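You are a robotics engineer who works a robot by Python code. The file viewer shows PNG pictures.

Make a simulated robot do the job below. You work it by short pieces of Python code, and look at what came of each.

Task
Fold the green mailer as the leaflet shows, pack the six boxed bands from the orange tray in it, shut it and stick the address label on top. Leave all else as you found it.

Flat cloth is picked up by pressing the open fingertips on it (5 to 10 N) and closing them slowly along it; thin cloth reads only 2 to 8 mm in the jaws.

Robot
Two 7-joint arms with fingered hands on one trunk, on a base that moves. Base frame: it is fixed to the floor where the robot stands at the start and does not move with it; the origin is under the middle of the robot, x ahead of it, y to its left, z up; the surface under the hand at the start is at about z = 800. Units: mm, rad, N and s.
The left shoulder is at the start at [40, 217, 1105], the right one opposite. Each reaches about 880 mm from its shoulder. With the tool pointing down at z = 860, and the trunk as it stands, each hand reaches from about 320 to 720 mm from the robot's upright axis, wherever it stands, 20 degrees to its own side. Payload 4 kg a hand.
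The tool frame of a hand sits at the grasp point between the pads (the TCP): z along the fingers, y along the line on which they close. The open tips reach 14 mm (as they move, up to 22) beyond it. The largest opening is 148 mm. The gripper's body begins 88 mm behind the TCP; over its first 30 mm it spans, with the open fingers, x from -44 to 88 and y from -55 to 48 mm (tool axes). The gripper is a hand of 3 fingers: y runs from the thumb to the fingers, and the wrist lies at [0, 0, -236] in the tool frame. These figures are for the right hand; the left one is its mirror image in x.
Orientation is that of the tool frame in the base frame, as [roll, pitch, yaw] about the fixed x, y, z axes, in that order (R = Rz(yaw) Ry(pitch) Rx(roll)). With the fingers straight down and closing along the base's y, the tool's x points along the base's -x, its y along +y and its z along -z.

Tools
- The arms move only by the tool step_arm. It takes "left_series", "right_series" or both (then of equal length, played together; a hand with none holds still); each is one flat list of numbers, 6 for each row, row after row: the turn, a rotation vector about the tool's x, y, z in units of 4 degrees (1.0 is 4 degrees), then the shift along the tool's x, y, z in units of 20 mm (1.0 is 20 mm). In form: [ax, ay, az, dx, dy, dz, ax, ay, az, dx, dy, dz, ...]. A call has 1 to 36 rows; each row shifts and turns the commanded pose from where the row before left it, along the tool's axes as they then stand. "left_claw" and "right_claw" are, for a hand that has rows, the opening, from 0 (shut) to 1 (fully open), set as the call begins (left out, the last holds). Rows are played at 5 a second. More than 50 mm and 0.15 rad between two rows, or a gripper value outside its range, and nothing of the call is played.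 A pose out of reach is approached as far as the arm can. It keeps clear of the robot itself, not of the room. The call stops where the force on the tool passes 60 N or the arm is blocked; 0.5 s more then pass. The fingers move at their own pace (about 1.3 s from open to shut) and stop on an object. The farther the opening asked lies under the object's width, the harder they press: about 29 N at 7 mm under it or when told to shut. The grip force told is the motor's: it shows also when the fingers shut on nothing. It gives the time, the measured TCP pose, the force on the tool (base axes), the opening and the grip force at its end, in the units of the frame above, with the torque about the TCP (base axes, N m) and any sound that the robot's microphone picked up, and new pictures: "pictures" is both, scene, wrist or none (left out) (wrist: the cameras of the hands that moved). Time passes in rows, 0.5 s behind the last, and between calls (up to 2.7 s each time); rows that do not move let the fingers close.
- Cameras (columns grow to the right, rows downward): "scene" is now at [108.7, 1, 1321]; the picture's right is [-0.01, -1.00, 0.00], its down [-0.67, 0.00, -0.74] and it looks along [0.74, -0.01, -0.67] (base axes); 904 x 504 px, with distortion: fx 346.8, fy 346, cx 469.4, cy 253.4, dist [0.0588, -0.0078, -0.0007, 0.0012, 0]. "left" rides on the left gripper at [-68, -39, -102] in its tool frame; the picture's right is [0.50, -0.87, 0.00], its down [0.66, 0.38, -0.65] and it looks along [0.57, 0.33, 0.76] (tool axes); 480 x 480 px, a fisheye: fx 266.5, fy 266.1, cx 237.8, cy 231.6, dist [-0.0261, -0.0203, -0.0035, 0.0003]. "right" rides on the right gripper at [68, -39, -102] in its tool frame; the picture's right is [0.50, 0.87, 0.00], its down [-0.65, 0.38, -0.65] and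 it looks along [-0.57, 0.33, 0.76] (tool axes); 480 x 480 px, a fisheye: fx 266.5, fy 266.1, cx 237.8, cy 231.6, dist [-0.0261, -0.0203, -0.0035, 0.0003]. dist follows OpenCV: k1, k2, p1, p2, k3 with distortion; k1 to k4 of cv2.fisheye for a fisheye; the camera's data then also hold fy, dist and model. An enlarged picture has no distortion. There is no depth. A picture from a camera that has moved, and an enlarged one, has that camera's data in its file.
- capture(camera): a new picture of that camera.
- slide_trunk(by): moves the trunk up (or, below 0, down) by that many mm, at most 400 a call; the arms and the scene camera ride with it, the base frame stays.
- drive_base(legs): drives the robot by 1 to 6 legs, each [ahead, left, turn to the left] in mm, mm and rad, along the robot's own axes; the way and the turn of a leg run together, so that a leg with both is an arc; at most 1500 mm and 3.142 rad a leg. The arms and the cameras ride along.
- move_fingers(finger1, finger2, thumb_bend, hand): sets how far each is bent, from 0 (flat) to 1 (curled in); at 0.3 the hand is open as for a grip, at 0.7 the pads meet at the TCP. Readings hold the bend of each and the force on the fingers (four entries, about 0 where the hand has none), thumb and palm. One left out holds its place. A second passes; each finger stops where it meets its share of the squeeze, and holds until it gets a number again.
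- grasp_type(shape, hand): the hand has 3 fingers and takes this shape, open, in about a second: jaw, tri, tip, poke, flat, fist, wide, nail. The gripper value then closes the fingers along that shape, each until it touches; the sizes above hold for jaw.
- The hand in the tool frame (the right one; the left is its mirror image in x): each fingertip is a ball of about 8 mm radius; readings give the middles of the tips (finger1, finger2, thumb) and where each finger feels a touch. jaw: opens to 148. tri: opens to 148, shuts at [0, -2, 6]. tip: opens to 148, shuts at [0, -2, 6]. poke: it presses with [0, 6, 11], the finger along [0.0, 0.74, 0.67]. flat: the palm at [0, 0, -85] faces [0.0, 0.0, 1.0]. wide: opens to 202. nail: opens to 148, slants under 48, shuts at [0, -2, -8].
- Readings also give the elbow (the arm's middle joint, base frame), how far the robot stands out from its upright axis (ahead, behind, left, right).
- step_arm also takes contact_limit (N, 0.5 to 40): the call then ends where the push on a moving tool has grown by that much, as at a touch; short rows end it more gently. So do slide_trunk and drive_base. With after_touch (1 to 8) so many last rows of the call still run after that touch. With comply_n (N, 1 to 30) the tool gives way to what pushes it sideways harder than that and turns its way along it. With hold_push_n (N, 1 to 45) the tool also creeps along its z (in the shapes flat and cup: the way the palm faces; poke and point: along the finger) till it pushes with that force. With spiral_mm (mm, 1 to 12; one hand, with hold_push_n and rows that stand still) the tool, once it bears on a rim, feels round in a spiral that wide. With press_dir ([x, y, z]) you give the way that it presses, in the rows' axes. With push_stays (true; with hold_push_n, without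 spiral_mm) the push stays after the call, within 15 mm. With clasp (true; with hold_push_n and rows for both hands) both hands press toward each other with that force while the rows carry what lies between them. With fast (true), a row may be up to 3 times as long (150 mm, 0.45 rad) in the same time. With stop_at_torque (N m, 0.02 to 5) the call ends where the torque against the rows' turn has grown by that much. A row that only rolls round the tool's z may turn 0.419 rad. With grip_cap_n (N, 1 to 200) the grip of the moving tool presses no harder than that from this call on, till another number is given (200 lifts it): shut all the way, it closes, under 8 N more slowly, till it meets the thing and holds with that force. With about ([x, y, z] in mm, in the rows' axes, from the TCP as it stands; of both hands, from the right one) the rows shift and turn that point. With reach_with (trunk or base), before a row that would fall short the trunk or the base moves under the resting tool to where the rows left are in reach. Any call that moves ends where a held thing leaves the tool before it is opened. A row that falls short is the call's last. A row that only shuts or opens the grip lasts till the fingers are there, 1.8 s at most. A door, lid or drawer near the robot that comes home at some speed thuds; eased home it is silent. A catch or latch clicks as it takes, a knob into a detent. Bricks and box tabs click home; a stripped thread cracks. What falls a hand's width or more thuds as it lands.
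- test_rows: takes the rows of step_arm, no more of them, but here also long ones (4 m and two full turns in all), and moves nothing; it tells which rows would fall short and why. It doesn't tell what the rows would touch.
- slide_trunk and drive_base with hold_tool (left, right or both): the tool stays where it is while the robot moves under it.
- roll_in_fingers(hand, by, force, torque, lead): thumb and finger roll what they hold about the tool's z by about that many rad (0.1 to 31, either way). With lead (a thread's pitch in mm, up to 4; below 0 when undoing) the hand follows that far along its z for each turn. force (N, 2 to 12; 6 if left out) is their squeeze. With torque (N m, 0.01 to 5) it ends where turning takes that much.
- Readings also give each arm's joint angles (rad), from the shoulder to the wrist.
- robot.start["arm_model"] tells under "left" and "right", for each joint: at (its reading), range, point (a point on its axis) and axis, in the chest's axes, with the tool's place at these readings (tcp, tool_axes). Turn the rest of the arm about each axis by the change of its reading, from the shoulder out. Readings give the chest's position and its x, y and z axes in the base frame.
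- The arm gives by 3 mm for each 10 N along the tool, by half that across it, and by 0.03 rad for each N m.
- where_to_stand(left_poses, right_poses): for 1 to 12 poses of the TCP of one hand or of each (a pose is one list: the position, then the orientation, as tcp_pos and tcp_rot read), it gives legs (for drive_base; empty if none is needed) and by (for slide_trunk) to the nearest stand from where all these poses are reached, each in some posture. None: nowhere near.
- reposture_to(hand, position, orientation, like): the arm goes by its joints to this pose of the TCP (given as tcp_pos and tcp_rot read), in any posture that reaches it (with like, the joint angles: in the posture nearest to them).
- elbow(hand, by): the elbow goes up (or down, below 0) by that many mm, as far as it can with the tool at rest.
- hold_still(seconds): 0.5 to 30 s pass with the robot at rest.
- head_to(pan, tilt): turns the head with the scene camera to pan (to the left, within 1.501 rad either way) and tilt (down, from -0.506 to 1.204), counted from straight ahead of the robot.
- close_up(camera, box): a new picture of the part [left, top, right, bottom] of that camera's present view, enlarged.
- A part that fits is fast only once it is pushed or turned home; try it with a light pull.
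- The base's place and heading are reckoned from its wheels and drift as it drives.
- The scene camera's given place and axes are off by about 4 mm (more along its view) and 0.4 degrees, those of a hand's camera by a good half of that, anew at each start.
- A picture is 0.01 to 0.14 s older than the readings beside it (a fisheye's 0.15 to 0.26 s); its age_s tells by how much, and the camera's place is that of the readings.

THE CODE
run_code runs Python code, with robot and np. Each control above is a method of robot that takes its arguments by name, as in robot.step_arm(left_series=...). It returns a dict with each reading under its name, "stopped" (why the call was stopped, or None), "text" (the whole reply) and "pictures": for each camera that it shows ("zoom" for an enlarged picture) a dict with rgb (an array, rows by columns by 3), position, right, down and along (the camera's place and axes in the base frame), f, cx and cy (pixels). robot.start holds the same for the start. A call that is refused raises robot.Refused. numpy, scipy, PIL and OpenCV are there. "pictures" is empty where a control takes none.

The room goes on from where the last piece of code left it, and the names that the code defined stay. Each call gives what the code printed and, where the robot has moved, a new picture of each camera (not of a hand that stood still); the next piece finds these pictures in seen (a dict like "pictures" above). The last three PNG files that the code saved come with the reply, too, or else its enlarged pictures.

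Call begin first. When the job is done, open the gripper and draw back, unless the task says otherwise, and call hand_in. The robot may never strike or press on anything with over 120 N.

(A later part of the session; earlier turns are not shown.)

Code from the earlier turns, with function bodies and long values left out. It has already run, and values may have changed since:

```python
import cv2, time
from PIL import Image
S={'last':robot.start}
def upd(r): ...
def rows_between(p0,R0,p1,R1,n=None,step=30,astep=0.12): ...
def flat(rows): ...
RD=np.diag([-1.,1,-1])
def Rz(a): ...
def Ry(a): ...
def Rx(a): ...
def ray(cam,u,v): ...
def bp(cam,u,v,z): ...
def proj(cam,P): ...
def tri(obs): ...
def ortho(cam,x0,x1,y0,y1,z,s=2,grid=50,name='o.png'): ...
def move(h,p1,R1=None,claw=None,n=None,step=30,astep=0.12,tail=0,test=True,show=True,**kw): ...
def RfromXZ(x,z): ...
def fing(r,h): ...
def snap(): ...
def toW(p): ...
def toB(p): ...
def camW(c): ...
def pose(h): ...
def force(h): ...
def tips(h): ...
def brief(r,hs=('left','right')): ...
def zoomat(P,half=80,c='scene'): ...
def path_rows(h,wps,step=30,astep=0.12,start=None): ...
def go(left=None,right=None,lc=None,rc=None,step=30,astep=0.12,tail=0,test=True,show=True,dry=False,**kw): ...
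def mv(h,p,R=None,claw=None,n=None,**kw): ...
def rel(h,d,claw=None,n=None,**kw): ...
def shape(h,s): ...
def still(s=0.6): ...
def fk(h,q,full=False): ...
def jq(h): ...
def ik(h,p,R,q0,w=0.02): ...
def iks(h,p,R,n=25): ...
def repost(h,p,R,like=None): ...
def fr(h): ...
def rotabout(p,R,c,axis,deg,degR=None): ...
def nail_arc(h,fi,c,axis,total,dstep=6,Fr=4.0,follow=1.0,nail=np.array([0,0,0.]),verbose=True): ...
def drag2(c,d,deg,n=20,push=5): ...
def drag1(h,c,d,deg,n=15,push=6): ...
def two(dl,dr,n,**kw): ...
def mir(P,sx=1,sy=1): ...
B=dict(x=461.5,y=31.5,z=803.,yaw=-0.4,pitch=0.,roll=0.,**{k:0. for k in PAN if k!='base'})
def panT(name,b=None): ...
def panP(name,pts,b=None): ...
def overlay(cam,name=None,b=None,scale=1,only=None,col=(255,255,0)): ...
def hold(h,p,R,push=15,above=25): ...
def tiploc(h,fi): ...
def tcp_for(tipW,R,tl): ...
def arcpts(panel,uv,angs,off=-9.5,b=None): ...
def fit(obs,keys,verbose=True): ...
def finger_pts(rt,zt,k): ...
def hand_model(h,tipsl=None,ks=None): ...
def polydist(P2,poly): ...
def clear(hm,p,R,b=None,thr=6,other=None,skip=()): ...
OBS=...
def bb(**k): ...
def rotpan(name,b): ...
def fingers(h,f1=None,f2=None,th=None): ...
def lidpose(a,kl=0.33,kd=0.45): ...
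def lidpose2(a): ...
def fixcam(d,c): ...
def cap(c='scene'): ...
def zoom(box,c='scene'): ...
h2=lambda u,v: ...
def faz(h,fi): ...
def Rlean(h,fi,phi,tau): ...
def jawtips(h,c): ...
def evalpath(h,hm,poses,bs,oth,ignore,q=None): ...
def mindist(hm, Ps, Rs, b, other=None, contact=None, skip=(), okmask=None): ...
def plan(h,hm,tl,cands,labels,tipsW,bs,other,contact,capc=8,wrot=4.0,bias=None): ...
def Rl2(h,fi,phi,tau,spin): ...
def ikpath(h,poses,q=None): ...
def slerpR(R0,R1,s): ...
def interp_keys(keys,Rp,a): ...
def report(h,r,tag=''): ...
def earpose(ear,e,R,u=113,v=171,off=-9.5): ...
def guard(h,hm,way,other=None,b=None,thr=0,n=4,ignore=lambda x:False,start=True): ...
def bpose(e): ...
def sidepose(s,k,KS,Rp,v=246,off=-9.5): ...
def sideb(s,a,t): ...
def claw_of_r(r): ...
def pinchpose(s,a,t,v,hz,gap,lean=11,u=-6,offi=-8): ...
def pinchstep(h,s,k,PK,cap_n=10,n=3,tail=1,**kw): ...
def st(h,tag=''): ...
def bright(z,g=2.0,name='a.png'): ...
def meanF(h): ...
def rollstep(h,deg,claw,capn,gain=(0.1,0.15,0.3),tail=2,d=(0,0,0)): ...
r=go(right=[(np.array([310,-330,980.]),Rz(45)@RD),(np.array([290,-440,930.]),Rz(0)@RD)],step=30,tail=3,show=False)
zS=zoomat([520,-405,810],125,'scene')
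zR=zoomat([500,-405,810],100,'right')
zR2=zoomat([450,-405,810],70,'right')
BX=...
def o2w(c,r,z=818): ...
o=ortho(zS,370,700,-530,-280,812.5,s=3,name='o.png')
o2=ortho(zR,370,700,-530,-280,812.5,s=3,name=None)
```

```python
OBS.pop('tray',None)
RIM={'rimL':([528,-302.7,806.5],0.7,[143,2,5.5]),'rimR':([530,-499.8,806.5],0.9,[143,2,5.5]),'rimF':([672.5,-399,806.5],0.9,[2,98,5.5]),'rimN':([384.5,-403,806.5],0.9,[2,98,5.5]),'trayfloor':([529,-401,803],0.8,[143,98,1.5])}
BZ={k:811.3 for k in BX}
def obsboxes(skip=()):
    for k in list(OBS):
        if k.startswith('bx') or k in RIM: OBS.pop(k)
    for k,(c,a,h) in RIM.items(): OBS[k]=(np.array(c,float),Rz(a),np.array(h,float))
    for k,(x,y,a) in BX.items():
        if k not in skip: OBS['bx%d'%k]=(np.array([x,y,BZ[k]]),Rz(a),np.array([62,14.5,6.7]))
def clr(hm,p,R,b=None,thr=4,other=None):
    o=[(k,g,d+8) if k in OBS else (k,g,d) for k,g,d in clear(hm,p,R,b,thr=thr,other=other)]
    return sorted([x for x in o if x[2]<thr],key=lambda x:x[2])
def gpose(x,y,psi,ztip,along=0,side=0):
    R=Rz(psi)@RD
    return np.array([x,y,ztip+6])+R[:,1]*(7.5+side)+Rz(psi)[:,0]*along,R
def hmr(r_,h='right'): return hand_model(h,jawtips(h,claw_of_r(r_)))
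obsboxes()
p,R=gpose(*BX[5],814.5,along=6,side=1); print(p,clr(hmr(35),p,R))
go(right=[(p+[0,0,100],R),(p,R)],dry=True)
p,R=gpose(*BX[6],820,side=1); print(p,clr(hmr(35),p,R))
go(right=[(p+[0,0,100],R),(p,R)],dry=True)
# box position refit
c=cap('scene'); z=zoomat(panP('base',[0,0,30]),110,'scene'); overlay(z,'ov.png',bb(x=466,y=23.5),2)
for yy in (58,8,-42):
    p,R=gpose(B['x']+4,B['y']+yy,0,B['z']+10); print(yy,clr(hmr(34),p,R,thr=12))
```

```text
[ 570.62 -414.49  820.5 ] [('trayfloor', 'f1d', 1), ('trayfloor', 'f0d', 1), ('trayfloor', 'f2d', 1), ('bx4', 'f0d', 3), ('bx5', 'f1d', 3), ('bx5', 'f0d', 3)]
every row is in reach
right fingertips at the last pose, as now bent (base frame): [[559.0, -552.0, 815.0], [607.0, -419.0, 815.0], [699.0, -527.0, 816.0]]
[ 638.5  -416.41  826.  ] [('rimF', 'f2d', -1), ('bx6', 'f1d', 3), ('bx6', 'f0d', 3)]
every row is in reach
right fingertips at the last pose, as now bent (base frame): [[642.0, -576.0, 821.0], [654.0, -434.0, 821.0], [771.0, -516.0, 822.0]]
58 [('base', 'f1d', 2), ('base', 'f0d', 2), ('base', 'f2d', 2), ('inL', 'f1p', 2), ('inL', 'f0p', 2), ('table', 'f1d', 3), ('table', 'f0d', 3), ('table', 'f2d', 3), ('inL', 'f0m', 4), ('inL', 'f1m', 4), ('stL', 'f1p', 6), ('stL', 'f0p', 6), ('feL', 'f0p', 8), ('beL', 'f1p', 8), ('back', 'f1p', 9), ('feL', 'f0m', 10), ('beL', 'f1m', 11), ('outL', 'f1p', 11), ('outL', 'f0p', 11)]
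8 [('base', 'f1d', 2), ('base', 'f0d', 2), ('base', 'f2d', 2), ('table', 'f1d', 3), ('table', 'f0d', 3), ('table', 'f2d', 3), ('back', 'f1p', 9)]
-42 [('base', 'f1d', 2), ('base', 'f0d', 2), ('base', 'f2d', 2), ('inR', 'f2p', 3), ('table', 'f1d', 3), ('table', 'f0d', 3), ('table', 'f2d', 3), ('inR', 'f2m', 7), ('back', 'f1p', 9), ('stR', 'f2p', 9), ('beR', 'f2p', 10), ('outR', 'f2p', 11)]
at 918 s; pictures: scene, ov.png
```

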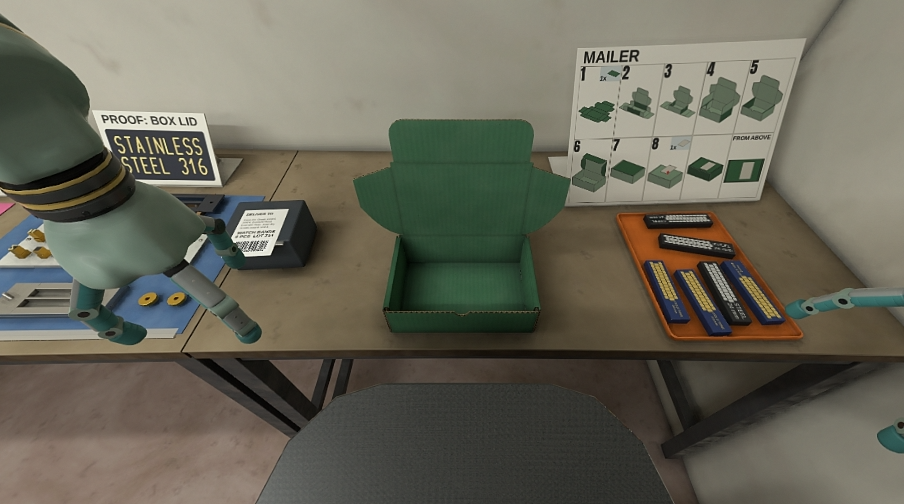

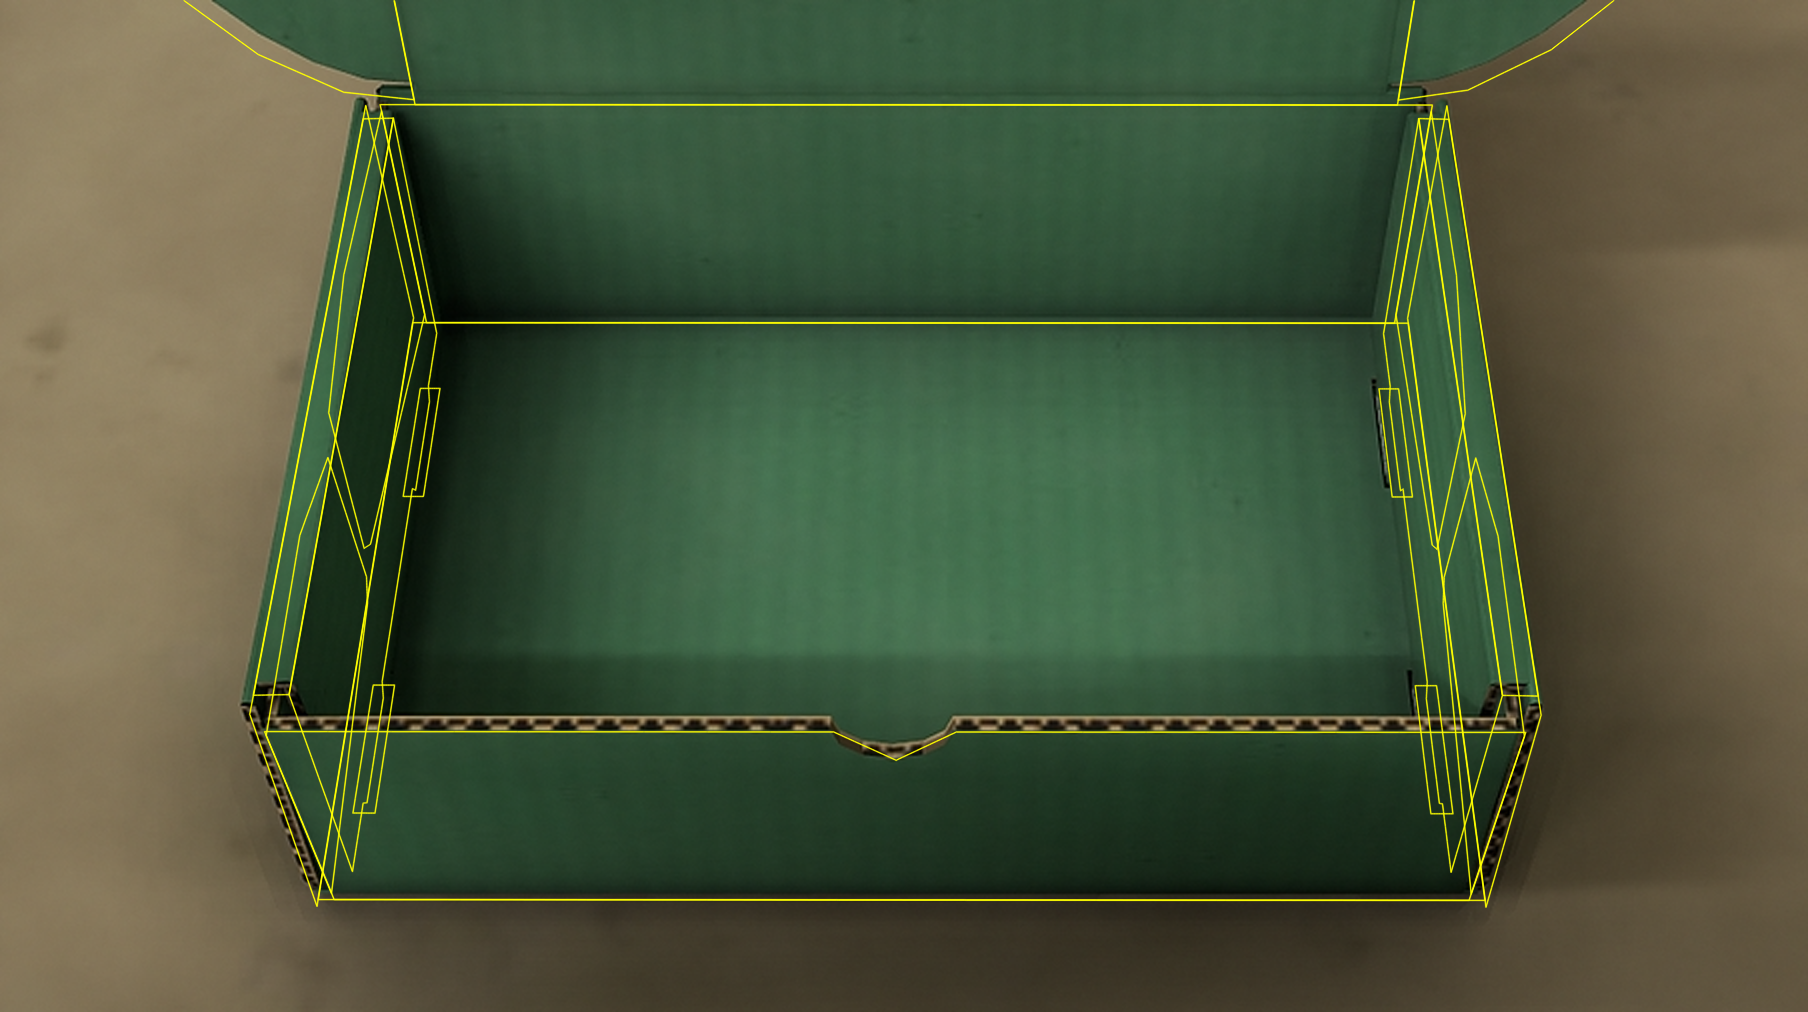

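```python
B.update(x=467,y=24.6)
CO=claw_of_r(35)
p,R=gpose(*BX[5],814.5,along=5,side=1)
r=go(right=[(np.array([450,-430,930.]),Rz(40)@RD),(p+[0,0,70],R),(p+[0,0,22],R)],rc=CO,step=30,tail=3,show=False); st('right'); print(p+[0,0,22]); print(tips('right').round(1))
def corners(k,z=None):
    x,y,a=BX[k]; z=BZ[k]+6.7 if z is None else z
    return np.array([[x,y,z]])+np.array([[62,14.5,0],[62,-14.5,0],[-62,-14.5,0],[-62,14.5,0]])@Rz(a).T
def ovb(cam,name,s=2,ks=None):
    im=cv2.resize(np.ascontiguousarray(cam['rgb']),None,fx=s,fy=s,interpolation=cv2.INTER_CUBIC)
    for k in (ks or BX):
        C=corners(k); P=np.vstack([np.linspace(C[i],C[(i+1)%4],10) for i in range(4)])
        uv=(proj(cam,P)+0.5)*s-0.5
        cv2.polylines(im,[np.round(uv*16).astype(np.int32)],True,(0,255,255),1,cv2.LINE_AA,4)
    Image.fromarray(im).save(name)
ovb(cap('right'),'ov.png')
```

```text
p [ 569.6 -414.8  842.2] w 53.8 gf 0.1 [0.0, 0.0, 0.0, 0.1, 0.0, 0.0] F [ 0.5  0.1 -0.5]  []
[ 570.39 -415.47  842.5 ]
[[ 545.9 -440.   835.3]
 [ 558.5 -381.   836.5]
 [ 603.7 -423.3  835.8]]
at 922 s; pictures: scene, right, ov.png
```

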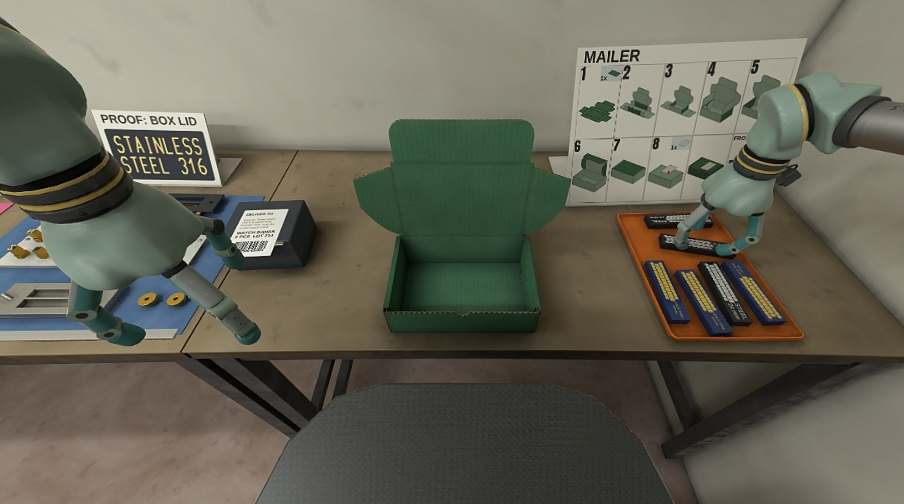

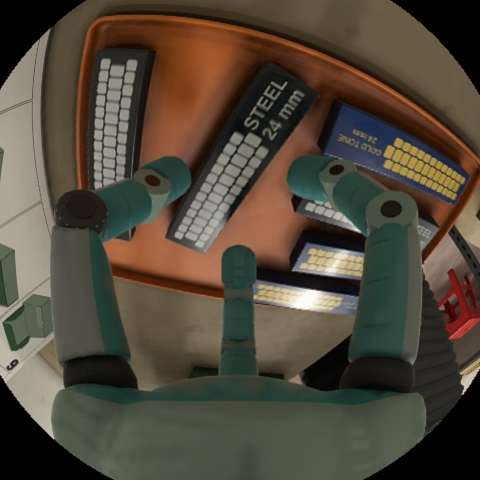

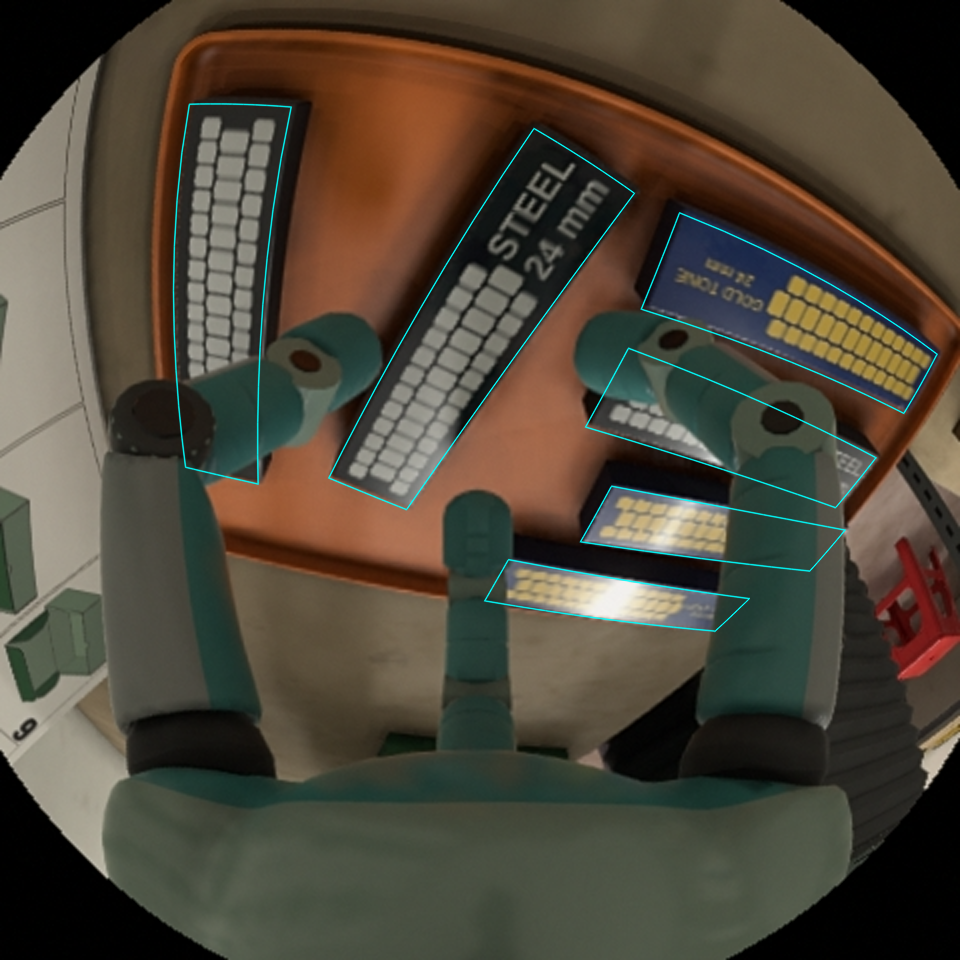

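```python
still(1.0); F0=meanF('right')
r=go(right=[(p,R,5)],contact_limit=4,tail=1,show=False); st('right','down'); print(tips('right').round(1))
if not r['stopped']:
    r=upd(robot.step_arm(right_series=[0]*6*4,right_claw=0.1,grip_cap_n=10)); st('right','grip'); print(tips('right').round(1)); print(r['right_touch'])
    pg,Rg=pose('right')
    r=go(right=[(p+[0,0,8],R,2),(p+[0,0,50],R,3)],tail=1,show=False); st('right','lift')
    still(2.0); print('weight',F0-meanF('right'))
```

```text
down p [ 572.4 -415.   821.8] w 53.8 gf 0.0 [0.0, 0.0, 0.1, 0.0, 0.0, 0.0] F [-0.4  1.1  0.4]  []
[[ 548.6 -440.2  815. ]
 [ 561.3 -381.2  816.2]
 [ 606.4 -423.6  815.4]]
grip p [ 571.  -415.1  821.7] w 33.9 gf 10.4 [5.6, 5.7, 0.1, 0.0, 11.5, 0.0] F [ 0.  -0.   0.2]  []
[[ 555.  -425.5  818.6]
 [ 561.5 -397.3  818.6]
 [ 596.8 -421.3  815.4]]
[[13.5, 8.3, 3.4], [-14.5, 8.3, 4.2], [0.2, -22.7, 6.3]]
lift p [ 571.7 -415.7  869.7] w 33.6 gf 9.4 [5.8, 5.5, 0.0, 0.0, 11.5, 0.0] F [ 0.6  0.4 -1.1]  []
weight [ 0.   -0.19  0.68]
at 930 s; pictures: scene, right
```

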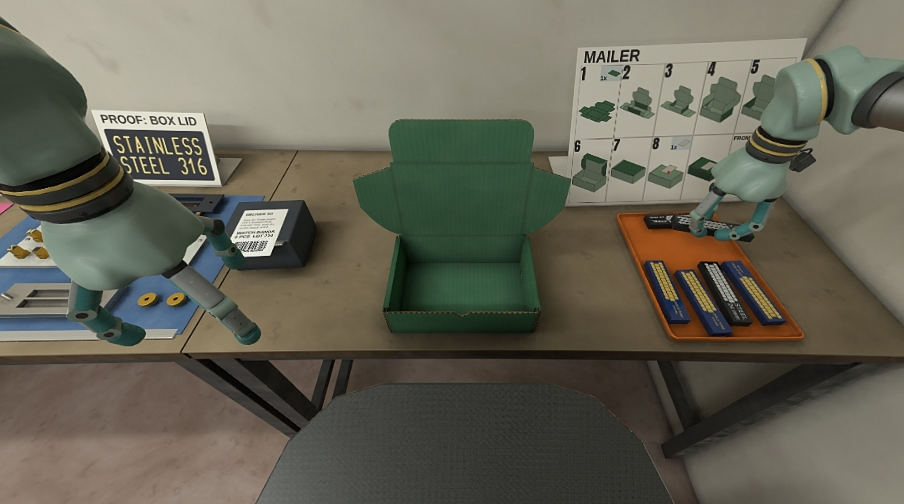

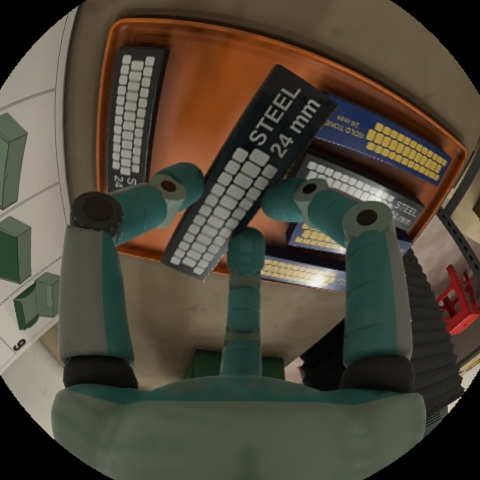

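```python
print(S['last']['right_touch'],S['last']['right_fingertips'])
r=go(right=[(p+[0,0,8],R,3),(p+[0,0,0.5],R,3)],contact_limit=3,tail=1,show=False); st('right','down')
r=upd(robot.step_arm(right_series=[0]*6*4,right_claw=CO,grip_cap_n=10)); st('right','open')
r=go(right=[(p+[0,0,-3.5],R,3)],contact_limit=3,tail=2,show=False); st('right','lower'); print(tips('right').round(1))
r=upd(robot.step_arm(right_series=[0]*6*4,right_claw=0.1,grip_cap_n=10)); st('right','grip'); print(tips('right').round(1)); print(r['right_touch'],r['right_fingertips'])
pg,Rg=pose('right')
r=go(right=[(p+[0,0,5],R,2),(p+[0,0,50],R,3)],tail=2,show=False); st('right','lift'); print(r['right_touch'],r['right_fingertips'])
ph,Rh=pose('right'); cam=cap('right')
BX[0]=list(BX[5]); BZ[0]=811.3+ph[2]-pg[2]; ovb(cam,'ov.png',ks=[0]); BX.pop(0)
```

```text
[[13.7, 8.1, 3.8], [-15.5, 8.8, 4.5], [-0.3, -21.8, 6.1]] [[14.5, 13.1, 4.5], [-14.4, 12.6, 3.6], [0.0, -27.1, 7.4]]
down p [ 569.6 -414.1  823.4] w 33.7 gf 10.0 [6.1, 5.4, 0.1, 0.1, 11.5, 0.1] F [ 0.3  1.2 -0.8]  []
open p [ 569.  -414.8  822.4] w 54.0 gf 0.0 [0.0, 0.1, 0.0, 0.1, 0.0, 0.0] F [-0.1  0.2 -0.4]  []
lower p [ 572.1 -415.1  819.2] w 53.4 gf 0.0 [1.6, 0.9, 0.0, 0.1, 0.0, 0.0] F [-0.3 -0.4  2.4] stopped in row 5 (right hand): the force on the tool changed by as much as was asked; the commanded pose now lies on the row's line, as far along as the tool got []
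[[ 548.3 -440.3  814. ]
 [ 561.6 -381.6  813.2]
 [ 606.9 -423.6  813.4]]
grip p [ 572.2 -415.2  819. ] w 35.8 gf 10.5 [6.4, 6.1, 0.1, 0.0, 14.9, 0.1] F [-0.1 -0.5  2.8]  []
[[ 555.2 -427.4  814.7]
 [ 564.1 -395.9  815.2]
 [ 599.6 -422.6  812.4]]
[[15.8, 6.5, 3.7], [-17.0, 6.6, 5.3], [-0.3, -24.2, 7.7]] [[15.8, 13.7, 4.3], [-16.9, 12.4, 3.7], [0.7, -28.3, 6.7]]
lift p [ 571.5 -416.7  870.1] w 35.2 gf 10.2 [5.9, 5.8, 0.0, 0.0, 11.8, 0.0] F [ 0.  -0.2 -1. ]  []
[[14.6, 6.4, 4.0], [-14.1, 7.0, 4.0], [0.3, -22.9, 6.3]] [[14.1, 13.2, 4.6], [-14.6, 13.0, 2.3], [0.7, -28.3, 6.7]]
at 939 s; pictures: scene, ov.png
```

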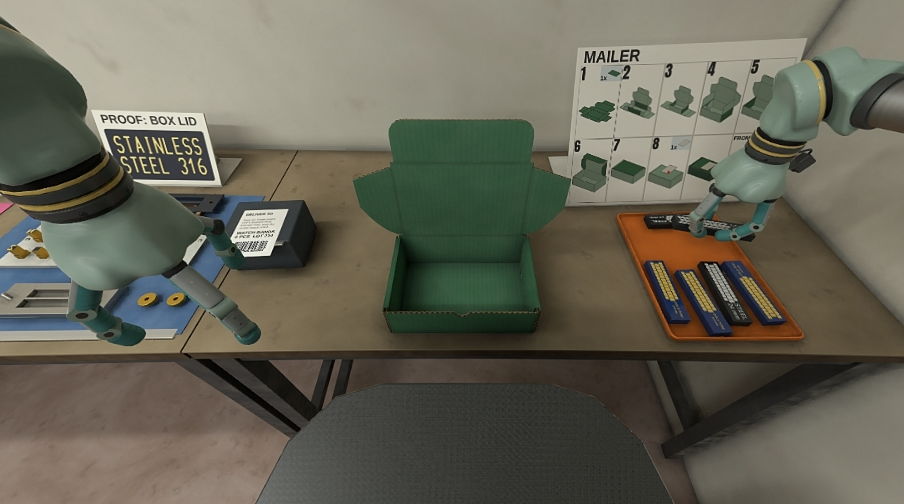

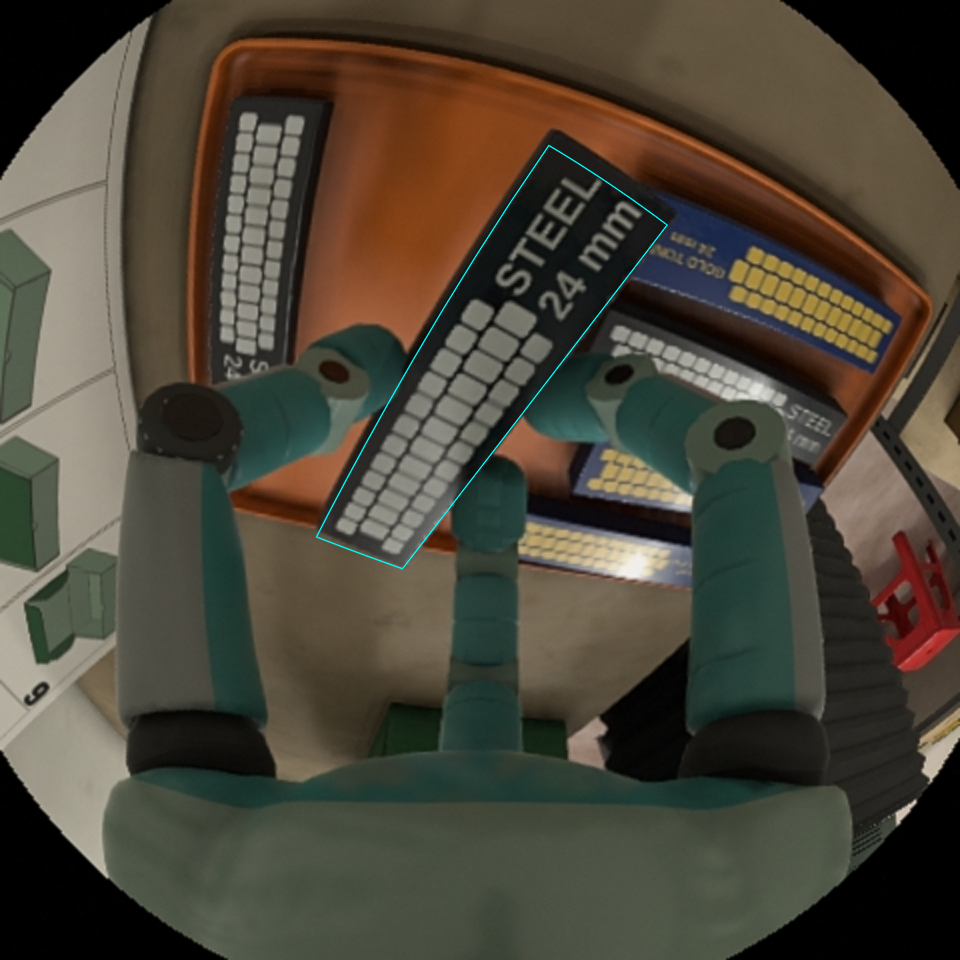

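```python
def held(k,pg,Rg):
    c=Rg.T@(np.array([BX[k][0],BX[k][1],BZ[k]])-pg); c[1]=-8.2; return c
def placepose(ct,lx,ly,layer,lean=0):
    R=Rz(B['yaw'])@Rx(lean)@RD
    return panP('base',[lx,ly,6.7+13.4*layer])-R@ct,R
ct=held(5,pg,Rg); print(ct)
pp,Rp_=placepose(ct,3,58,0,3); print(pp,clr(hmr(33),pp,Rp_,thr=8))
obsboxes(skip=(5,))
way=[(np.array([520,-380,915.]),Rz(40)@RD),(np.array([450,-230,925.]),RD),(np.array([455,pp[1]-10,925.]),RD),(pp+[0,-3,75],Rp_),(pp+[0,0,14],Rp_)]
guard('right',hmr(30),way,thr=1,ignore=lambda x:x[0] in OBS)
r=go(right=way,step=25,tail=2,show=False); st('right','above'); print(r['right_touch'])
overlay(cap('right'),'ov.png',B,2)
```

```text
[ 5.6  -8.2   7.73]
[475.6   90.38 817.65] [('base', 'f2d', -1), ('table', 'f2d', 0), ('base', 'f1d', 1), ('base', 'f0d', 1), ('table', 'f1d', 3), ('table', 'f0d', 3), ('inL', 'f1p', 4), ('inL', 'f0p', 4), ('back', 'f1p', 5), ('inL', 'f0m', 6), ('inL', 'f1m', 6)]
above p [472.6  91.8 832.5] w 34.9 gf 10.2 [5.2, 5.2, 0.1, 0.0, 10.7, 0.0] F [-0.   0.1 -1.2]  []
[[12.0, 7.7, 4.5], [-12.8, 6.9, 3.5], [-0.1, -23.5, 5.3]]
at 946 s; pictures: scene, right, ov.png
```

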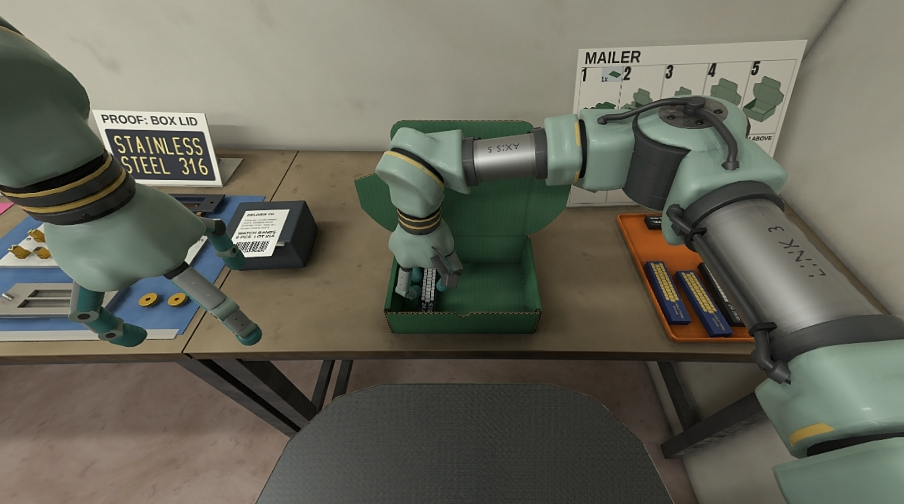

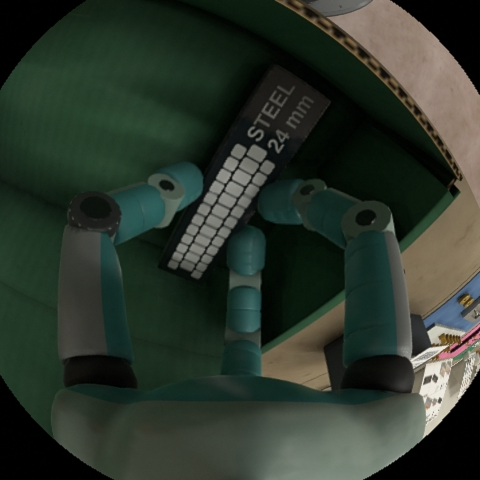

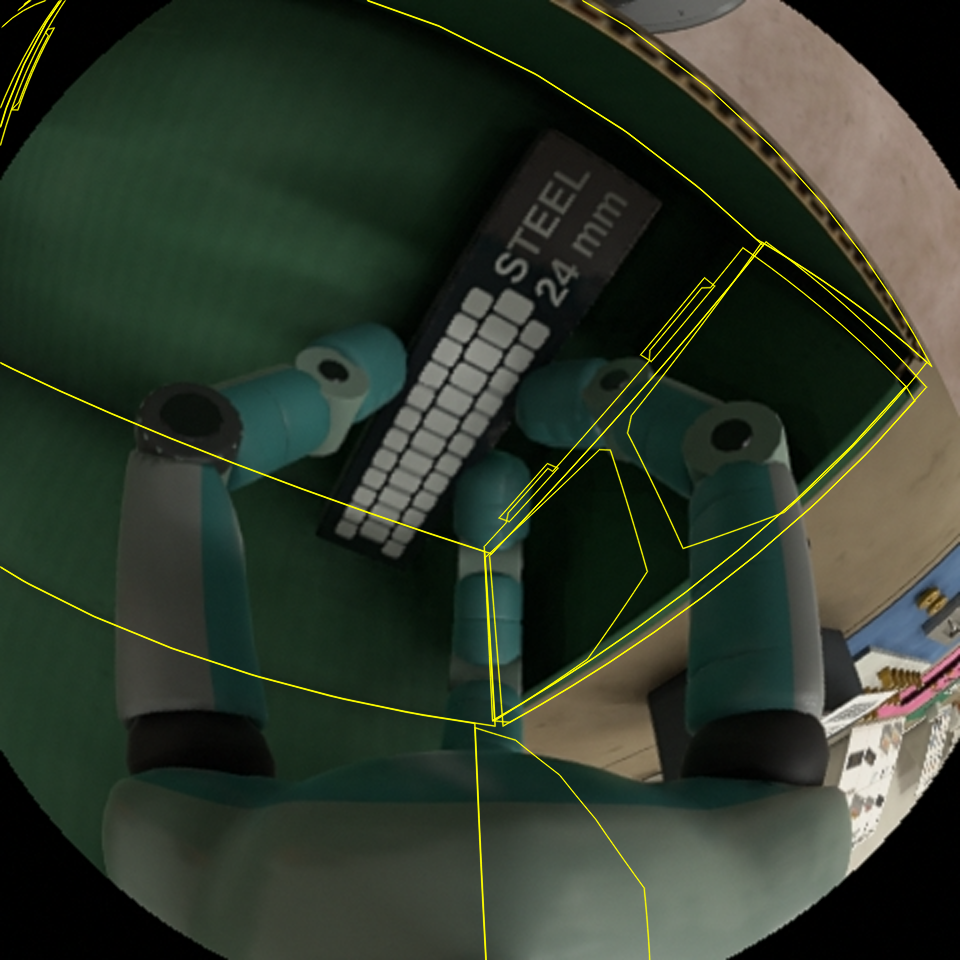

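```python
def setdown(pp,Rp_,co=None):
    co=claw_of_r(33) if co is None else co
    r=go(right=[(pp+[0,0,-1],Rp_,4)],contact_limit=3,tail=0,show=False); st('right','down')
    r=upd(robot.step_arm(right_series=[0]*6*4,right_claw=co)); st('right','open')
    pc,Rc=pose('right')
    r=go(right=[(pc+[0,0,20],Rc,4)],contact_limit=3,show=False); st('right','up')
    if not r['stopped']:
        r=go(right=[(np.array([pc[0]-3,pc[1]*0.9+2,925.]),RD)],step=25,show=False)
    return r
setdown(pp,Rp_)
r=go(right=[(np.array([445,-230,930.]),Rz(10)@RD),(np.array([520,-380,920.]),Rz(60)@RD)],tail=2,show=False)
z=zoomat(panP('base',[0,0,30]),110,'scene')
o=ortho(z,370,560,-110,160,B['z']+13.4,s=4,name='o.png')
```

```text
down p [474.7  90.1 822. ] w 35.5 gf 10.0 [6.3, 4.6, 0.0, 0.0, 11.1, 0.0] F [-0.2 -0.  -0.3] stopped in row 4 (right hand): the force on the tool changed by as much as was asked; the commanded pose now lies on the row's line, as far along as the tool got []
open p [474.7  90.  821.7] w 49.7 gf 0.1 [0.1, 0.0, 0.1, 0.0, 0.1, 0.0] F [ 0.1  0.1 -0.1]  []
up p [474.1  91.3 841.4] w 49.7 gf 0.0 [0.1, 0.0, 0.1, 0.0, 0.0, 0.0] F [-0.1 -0.5  0.4]  []
at 957 s; pictures: scene, right, o.png
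```

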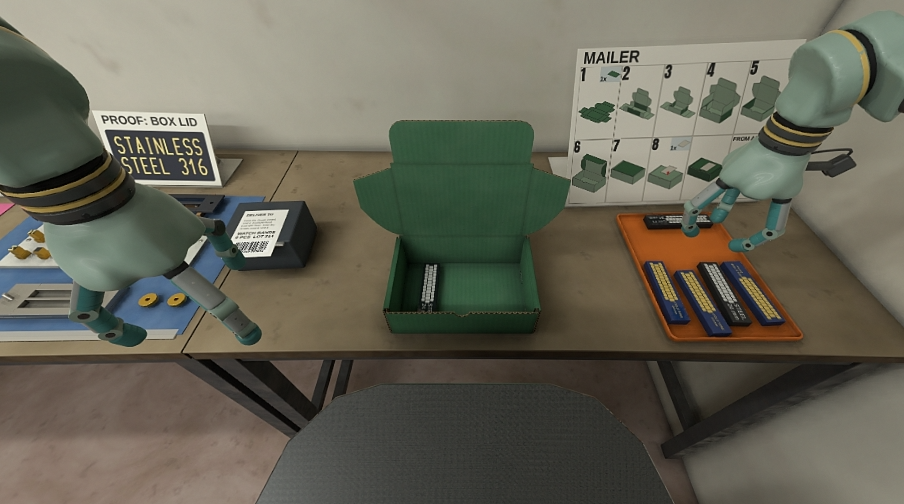

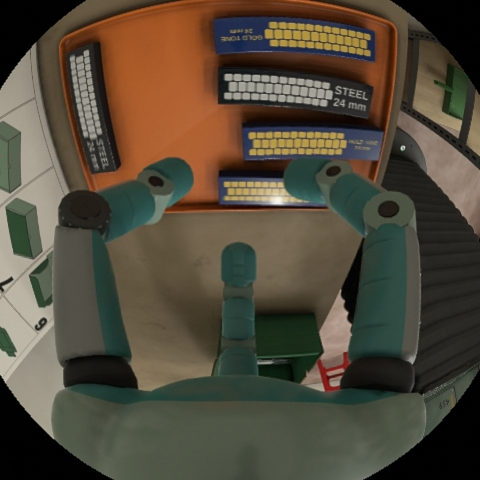

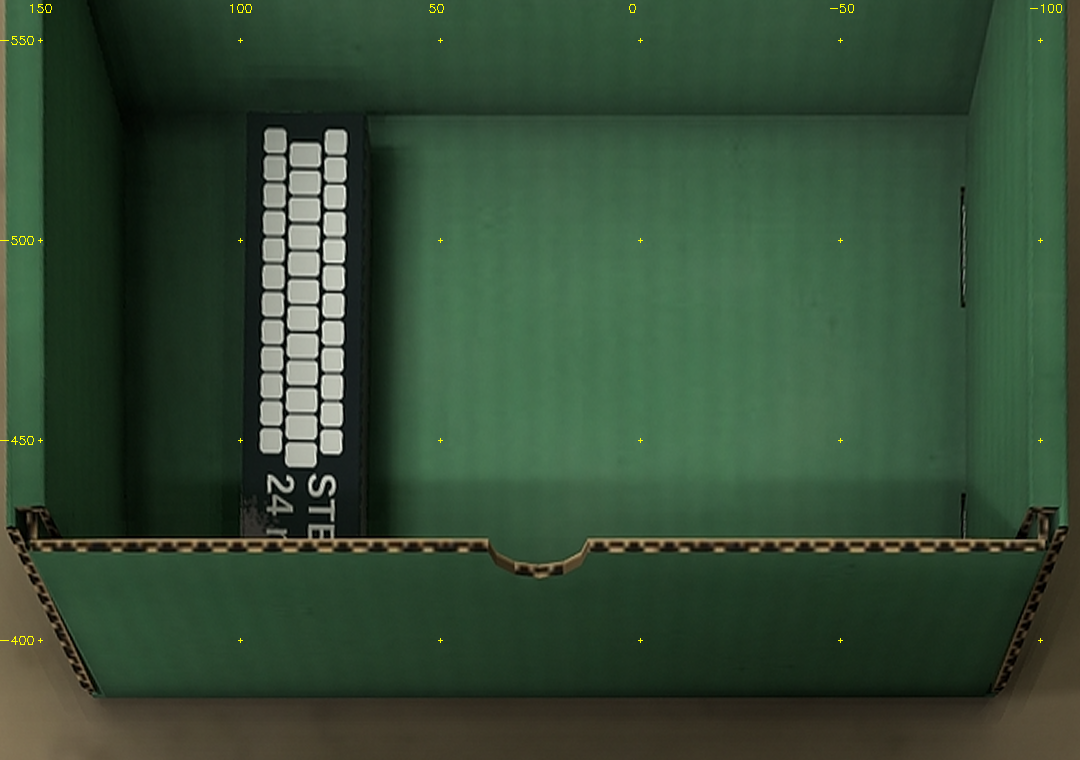

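```python
BX[5]=[469.5,84.5,-0.8]; BZ[5]=B['z']+6.7; obsboxes()
R=Rz(91.4)@RD; r_=42; tlT=np.array([0,-r_,6.])
def tp(x,y,z): return tcp_for(np.array([x,y,z]),R,tlT)
r=go(right=[(tp(669,-416,870),R),(tp(669,-416,832),R)],rc=claw_of_r(r_),step=25,tail=3,show=False); st('right'); print(tips('right').round(1))
r=go(right=[(tp(669,-416,819),R,5)],contact_limit=2,show=False); st('right','down'); print(tips('right').round(1),r['right_touch'])
ovb(cap('right'),'ov.png')
```

```text
p [ 628.3 -416.9  839.9] w 68.9 gf 0.0 [0.1, 0.0, 0.1, 0.0, 0.1, 0.0] F [ 0.1  0.2 -0.2]  []
[[ 608.2 -454.4  833.9]
 [ 606.2 -381.7  834.1]
 [ 670.9 -415.5  834.1]]
down p [ 626.7 -419.   826.1] w 68.9 gf 0.1 [0.0, 0.0, 0.0, 0.1, 0.3, 0.1] F [ 0.2  1.  -0.3] stopped in row 5 (right hand): the force on the tool changed by as much as was asked; the commanded pose now lies on the row's line, as far along as the tool got []
Traceback (most recent call last):
  File "code136", line 5, in <module>
    r=go(right=[(tp(669,-416,819),R,5)],contact_limit=2,show=False); st('right','down'); print(tips('right').round(1),r['right_touch'])
                                                                                                                      ~^^^^^^^^^^^^^^^
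KeyError: 'right_touch'
at 961 s; pictures: scene, right
```

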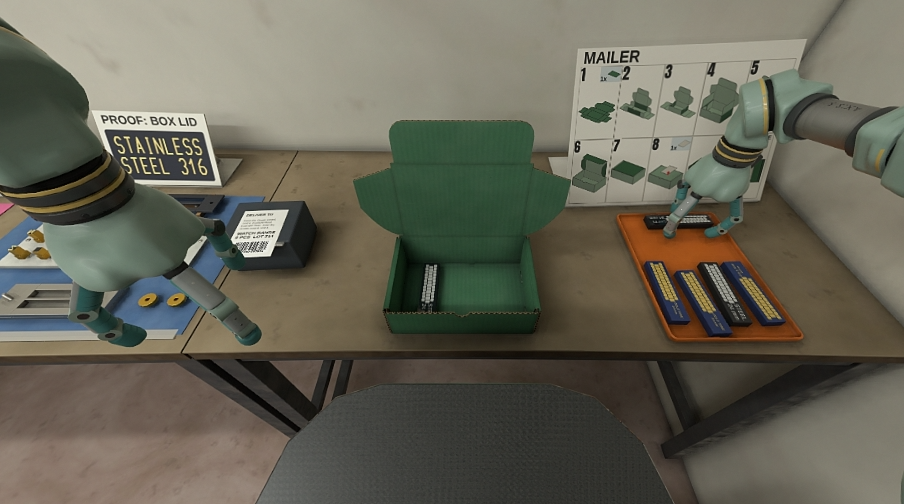

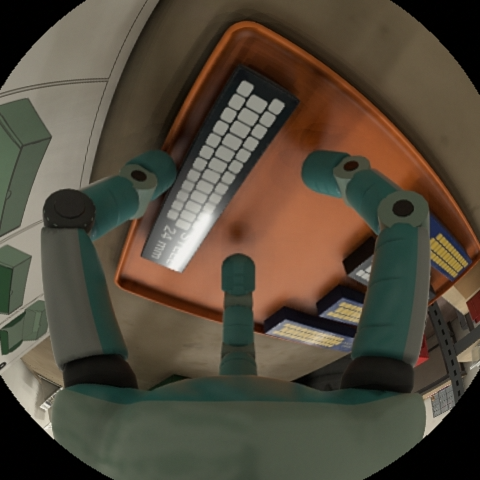

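```python
r=go(right=[(tp(665,-416.5,819),R,2),(tp(659,-416.5,815.5),R,2),(tp(645,-416.5,815.5),R,4)],contact_limit=4,tail=1,show=False); st('right','pull'); print(tips('right').round(1),r.get('right_touch'))
r=go(right=[(tp(649,-416.5,816),R,1),(tp(649,-416.5,840),R,2)],tail=2,show=False)
BX[6][0]=625
cam=cap('right'); ovb(cam,'ov.png')
o=ortho(zoomat([625,-416,818],130,'right'),540,700,-520,-300,818,s=4,name='o.png')
```

```text
pull p [ 603.8 -417.9  821.7] w 68.9 gf 0.1 [0.0, 0.1, 0.1, 0.1, 0.3, 0.0] F [ 1.2 -0.1  0.4]  []
[[ 583.6 -455.4  816.1]
 [ 581.7 -382.8  815.6]
 [ 646.5 -416.7  816. ]] None
at 964 s; pictures: scene, right, ov.png, o.png
```

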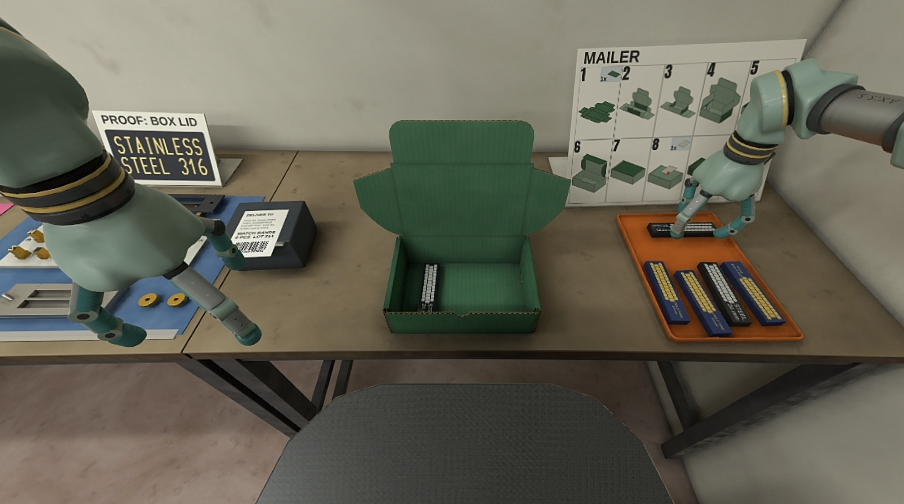

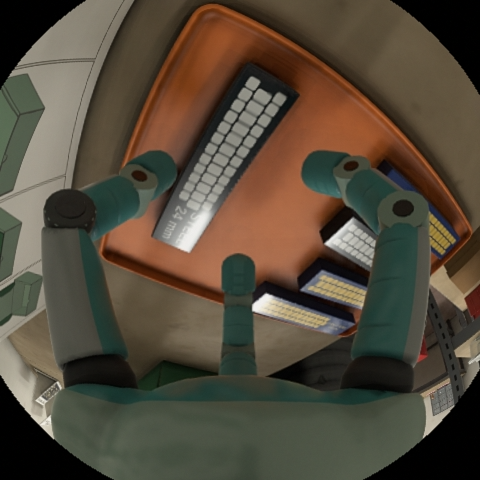

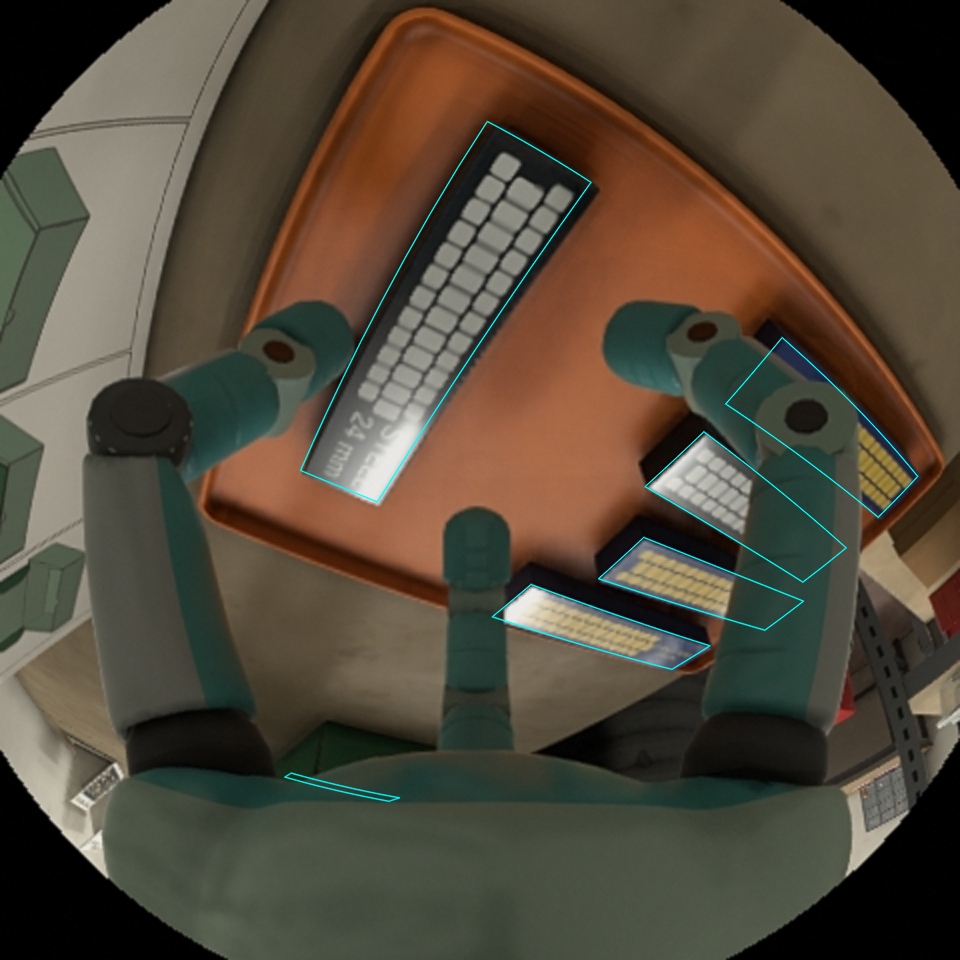

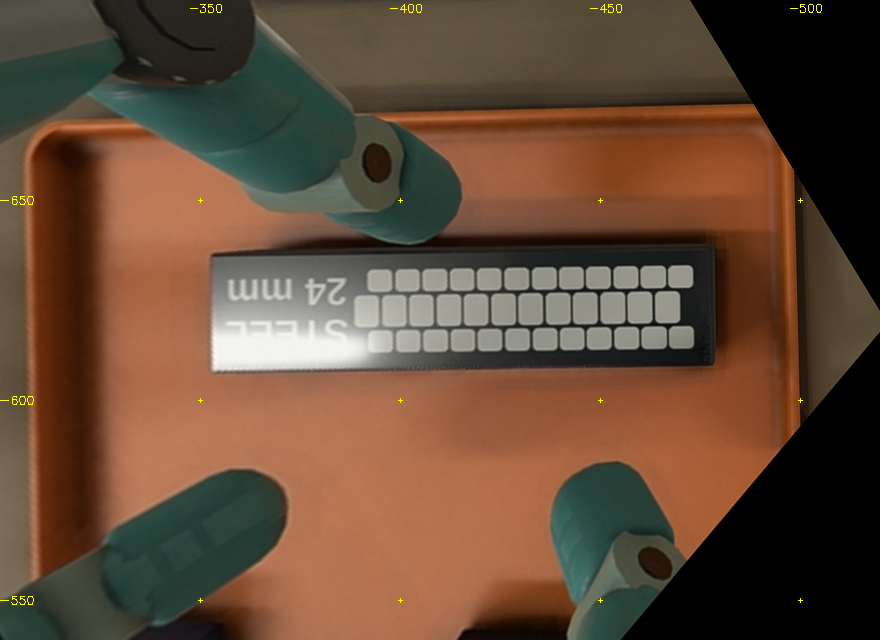

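```python
BX[6]=[623,-415.8,91.0]
def grip(k,psi=None,lean=-3,ropen=35,along=0,side=1,z=820.3,capn=8,start=35):
    x,y,a=BX[k]; psi=a if psi is None else psi
    R=Rz(psi)@Rx(lean)@RD; R0=Rz(psi)
    p=np.array([x,y,z])+R0[:,1]*(7.5+side)+R0[:,0]*along
    r=go(right=[(p+[0,0,start],R),(p+[0,0,16],R)],rc=claw_of_r(ropen),step=25,tail=3,show=False)
    e=p+[0,0,16]-pose('right')[0]
    r=go(right=[(p,R,5)],contact_limit=3,tail=0,show=False); st('right','down'); print('   ',(pose('right')[0]-p).round(1))
    if pose('right')[0][2]>z+2.5: return None
    r=upd(robot.step_arm(right_series=[0]*6*3,right_claw=0.1,grip_cap_n=capn)); st('right','grip'); print('   ',r.get('right_touch'))
    pg,Rg=pose('right')
    r=go(right=[(pg+[0,0,8],R,2),(pg+[0,0,45],R,2)],tail=0,show=False); st('right','lift'); print('   ',r.get('right_touch'))
    if not (28<r['right_grip_width']<42): return None
    return held(k,pg,Rg),lean
def carry(k,g,lx,ly,layer,lean=None,psi0=None):
    ct,l0=g; lean=l0 if lean is None else lean
    pp,Rp_=placepose(ct,lx,ly,layer,lean); pc,Rc=pose('right')
    psi=np.degrees(np.arctan2(-Rc[0,1],Rc[1,1]))
    way=[(np.array([(pc[0]+455)/2,pc[1]+30,912.]),Rz(psi/2)@Rx(l0)@RD),(np.array([455,-220,925.]),Rx(l0)@RD),(np.array([458,pp[1]*0.8+5,925.]),Rp_),(pp*[1,1,0]+[0,0,890],Rp_),(pp+[0,0,12],Rp_)]
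    guard('right',hmr(30),way,thr=0,ignore=lambda x:x[0] in OBS)
    r=go(right=way,step=32,astep=0.14,tail=0,show=False); st('right','above'); print('   ',r.get('right_touch'))
    if r['stopped']: return r
    r=setdown(pp,Rp_)
    BX[k]=[B['x']+lx,B['y']+ly,0]; BZ[k]=B['z']+6.7+13.4*layer; obsboxes()
    return r
g=grip(6)
if g:
    print(g); r=carry(6,g,4,8,0)
    r=go(right=[(np.array([445,-230,930.]),RD),(np.array([440,-380,900.]),RD)],tail=2,show=False)
    z=zoomat(panP('base',[0,0,30]),110,'scene')
    o=ortho(z,370,560,-110,160,B['z']+13.4,s=4,name='o.png')
```

```text
down p [ 613.  -417.1  820.4] w 54.5 gf 0.0 [2.5, 0.1, 0.0, 0.0, 0.0, 0.0] F [-0.8 -0.8  2.4]  []
    [-1.5 -1.1  0.1]
grip p [ 613.4 -416.6  819.5] w 35.8 gf 8.0 [5.3, 4.7, 0.1, 0.1, 9.8, 0.0] F [-0.1 -0.4  2. ]  []
    [[17.5, 7.2, 5.1], [-17.9, 6.7, 5.1], [-0.3, -23.3, 6.3]]
lift p [ 612.5 -415.9  864.6] w 34.8 gf 7.7 [4.3, 4.3, 0.0, 0.0, 8.7, 0.1] F [-0.4 -0.6 -1.3]  []
    [[16.3, 6.2, 4.9], [-15.9, 7.1, 4.7], [-0.6, -23.5, 6.6]]
(array([-0.68, -8.2 ,  8.67]), -3)
above p [467.4  41.1 825.6] w 34.3 gf 8.3 [4.5, 4.5, 0.1, 0.0, 9.2, 0.0] F [ 0.7 -0.  -1. ]  []
    [[15.2, 6.9, 4.2], [-16.1, 6.5, 5.4], [-0.5, -23.4, 6.0]]
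down p [470.9  41.1 819. ] w 34.3 gf 8.4 [4.6, 4.5, 0.1, 0.1, 9.2, 0.1] F [ 0.1 -0.3 -1.7]  []
open p [471.   40.9 819.1] w 49.9 gf 0.2 [0.1, 0.4, 0.1, 0.0, 0.0, 0.0] F [ 0.  -0.2 -0.1]  []
up p [470.4  40.9 839.8] w 50.2 gf 0.0 [0.0, 0.1, 0.0, 0.1, 0.1, 0.0] F [-0.6  0.3 -0.3]  []
at 986 s; pictures: scene, right, o.png
```

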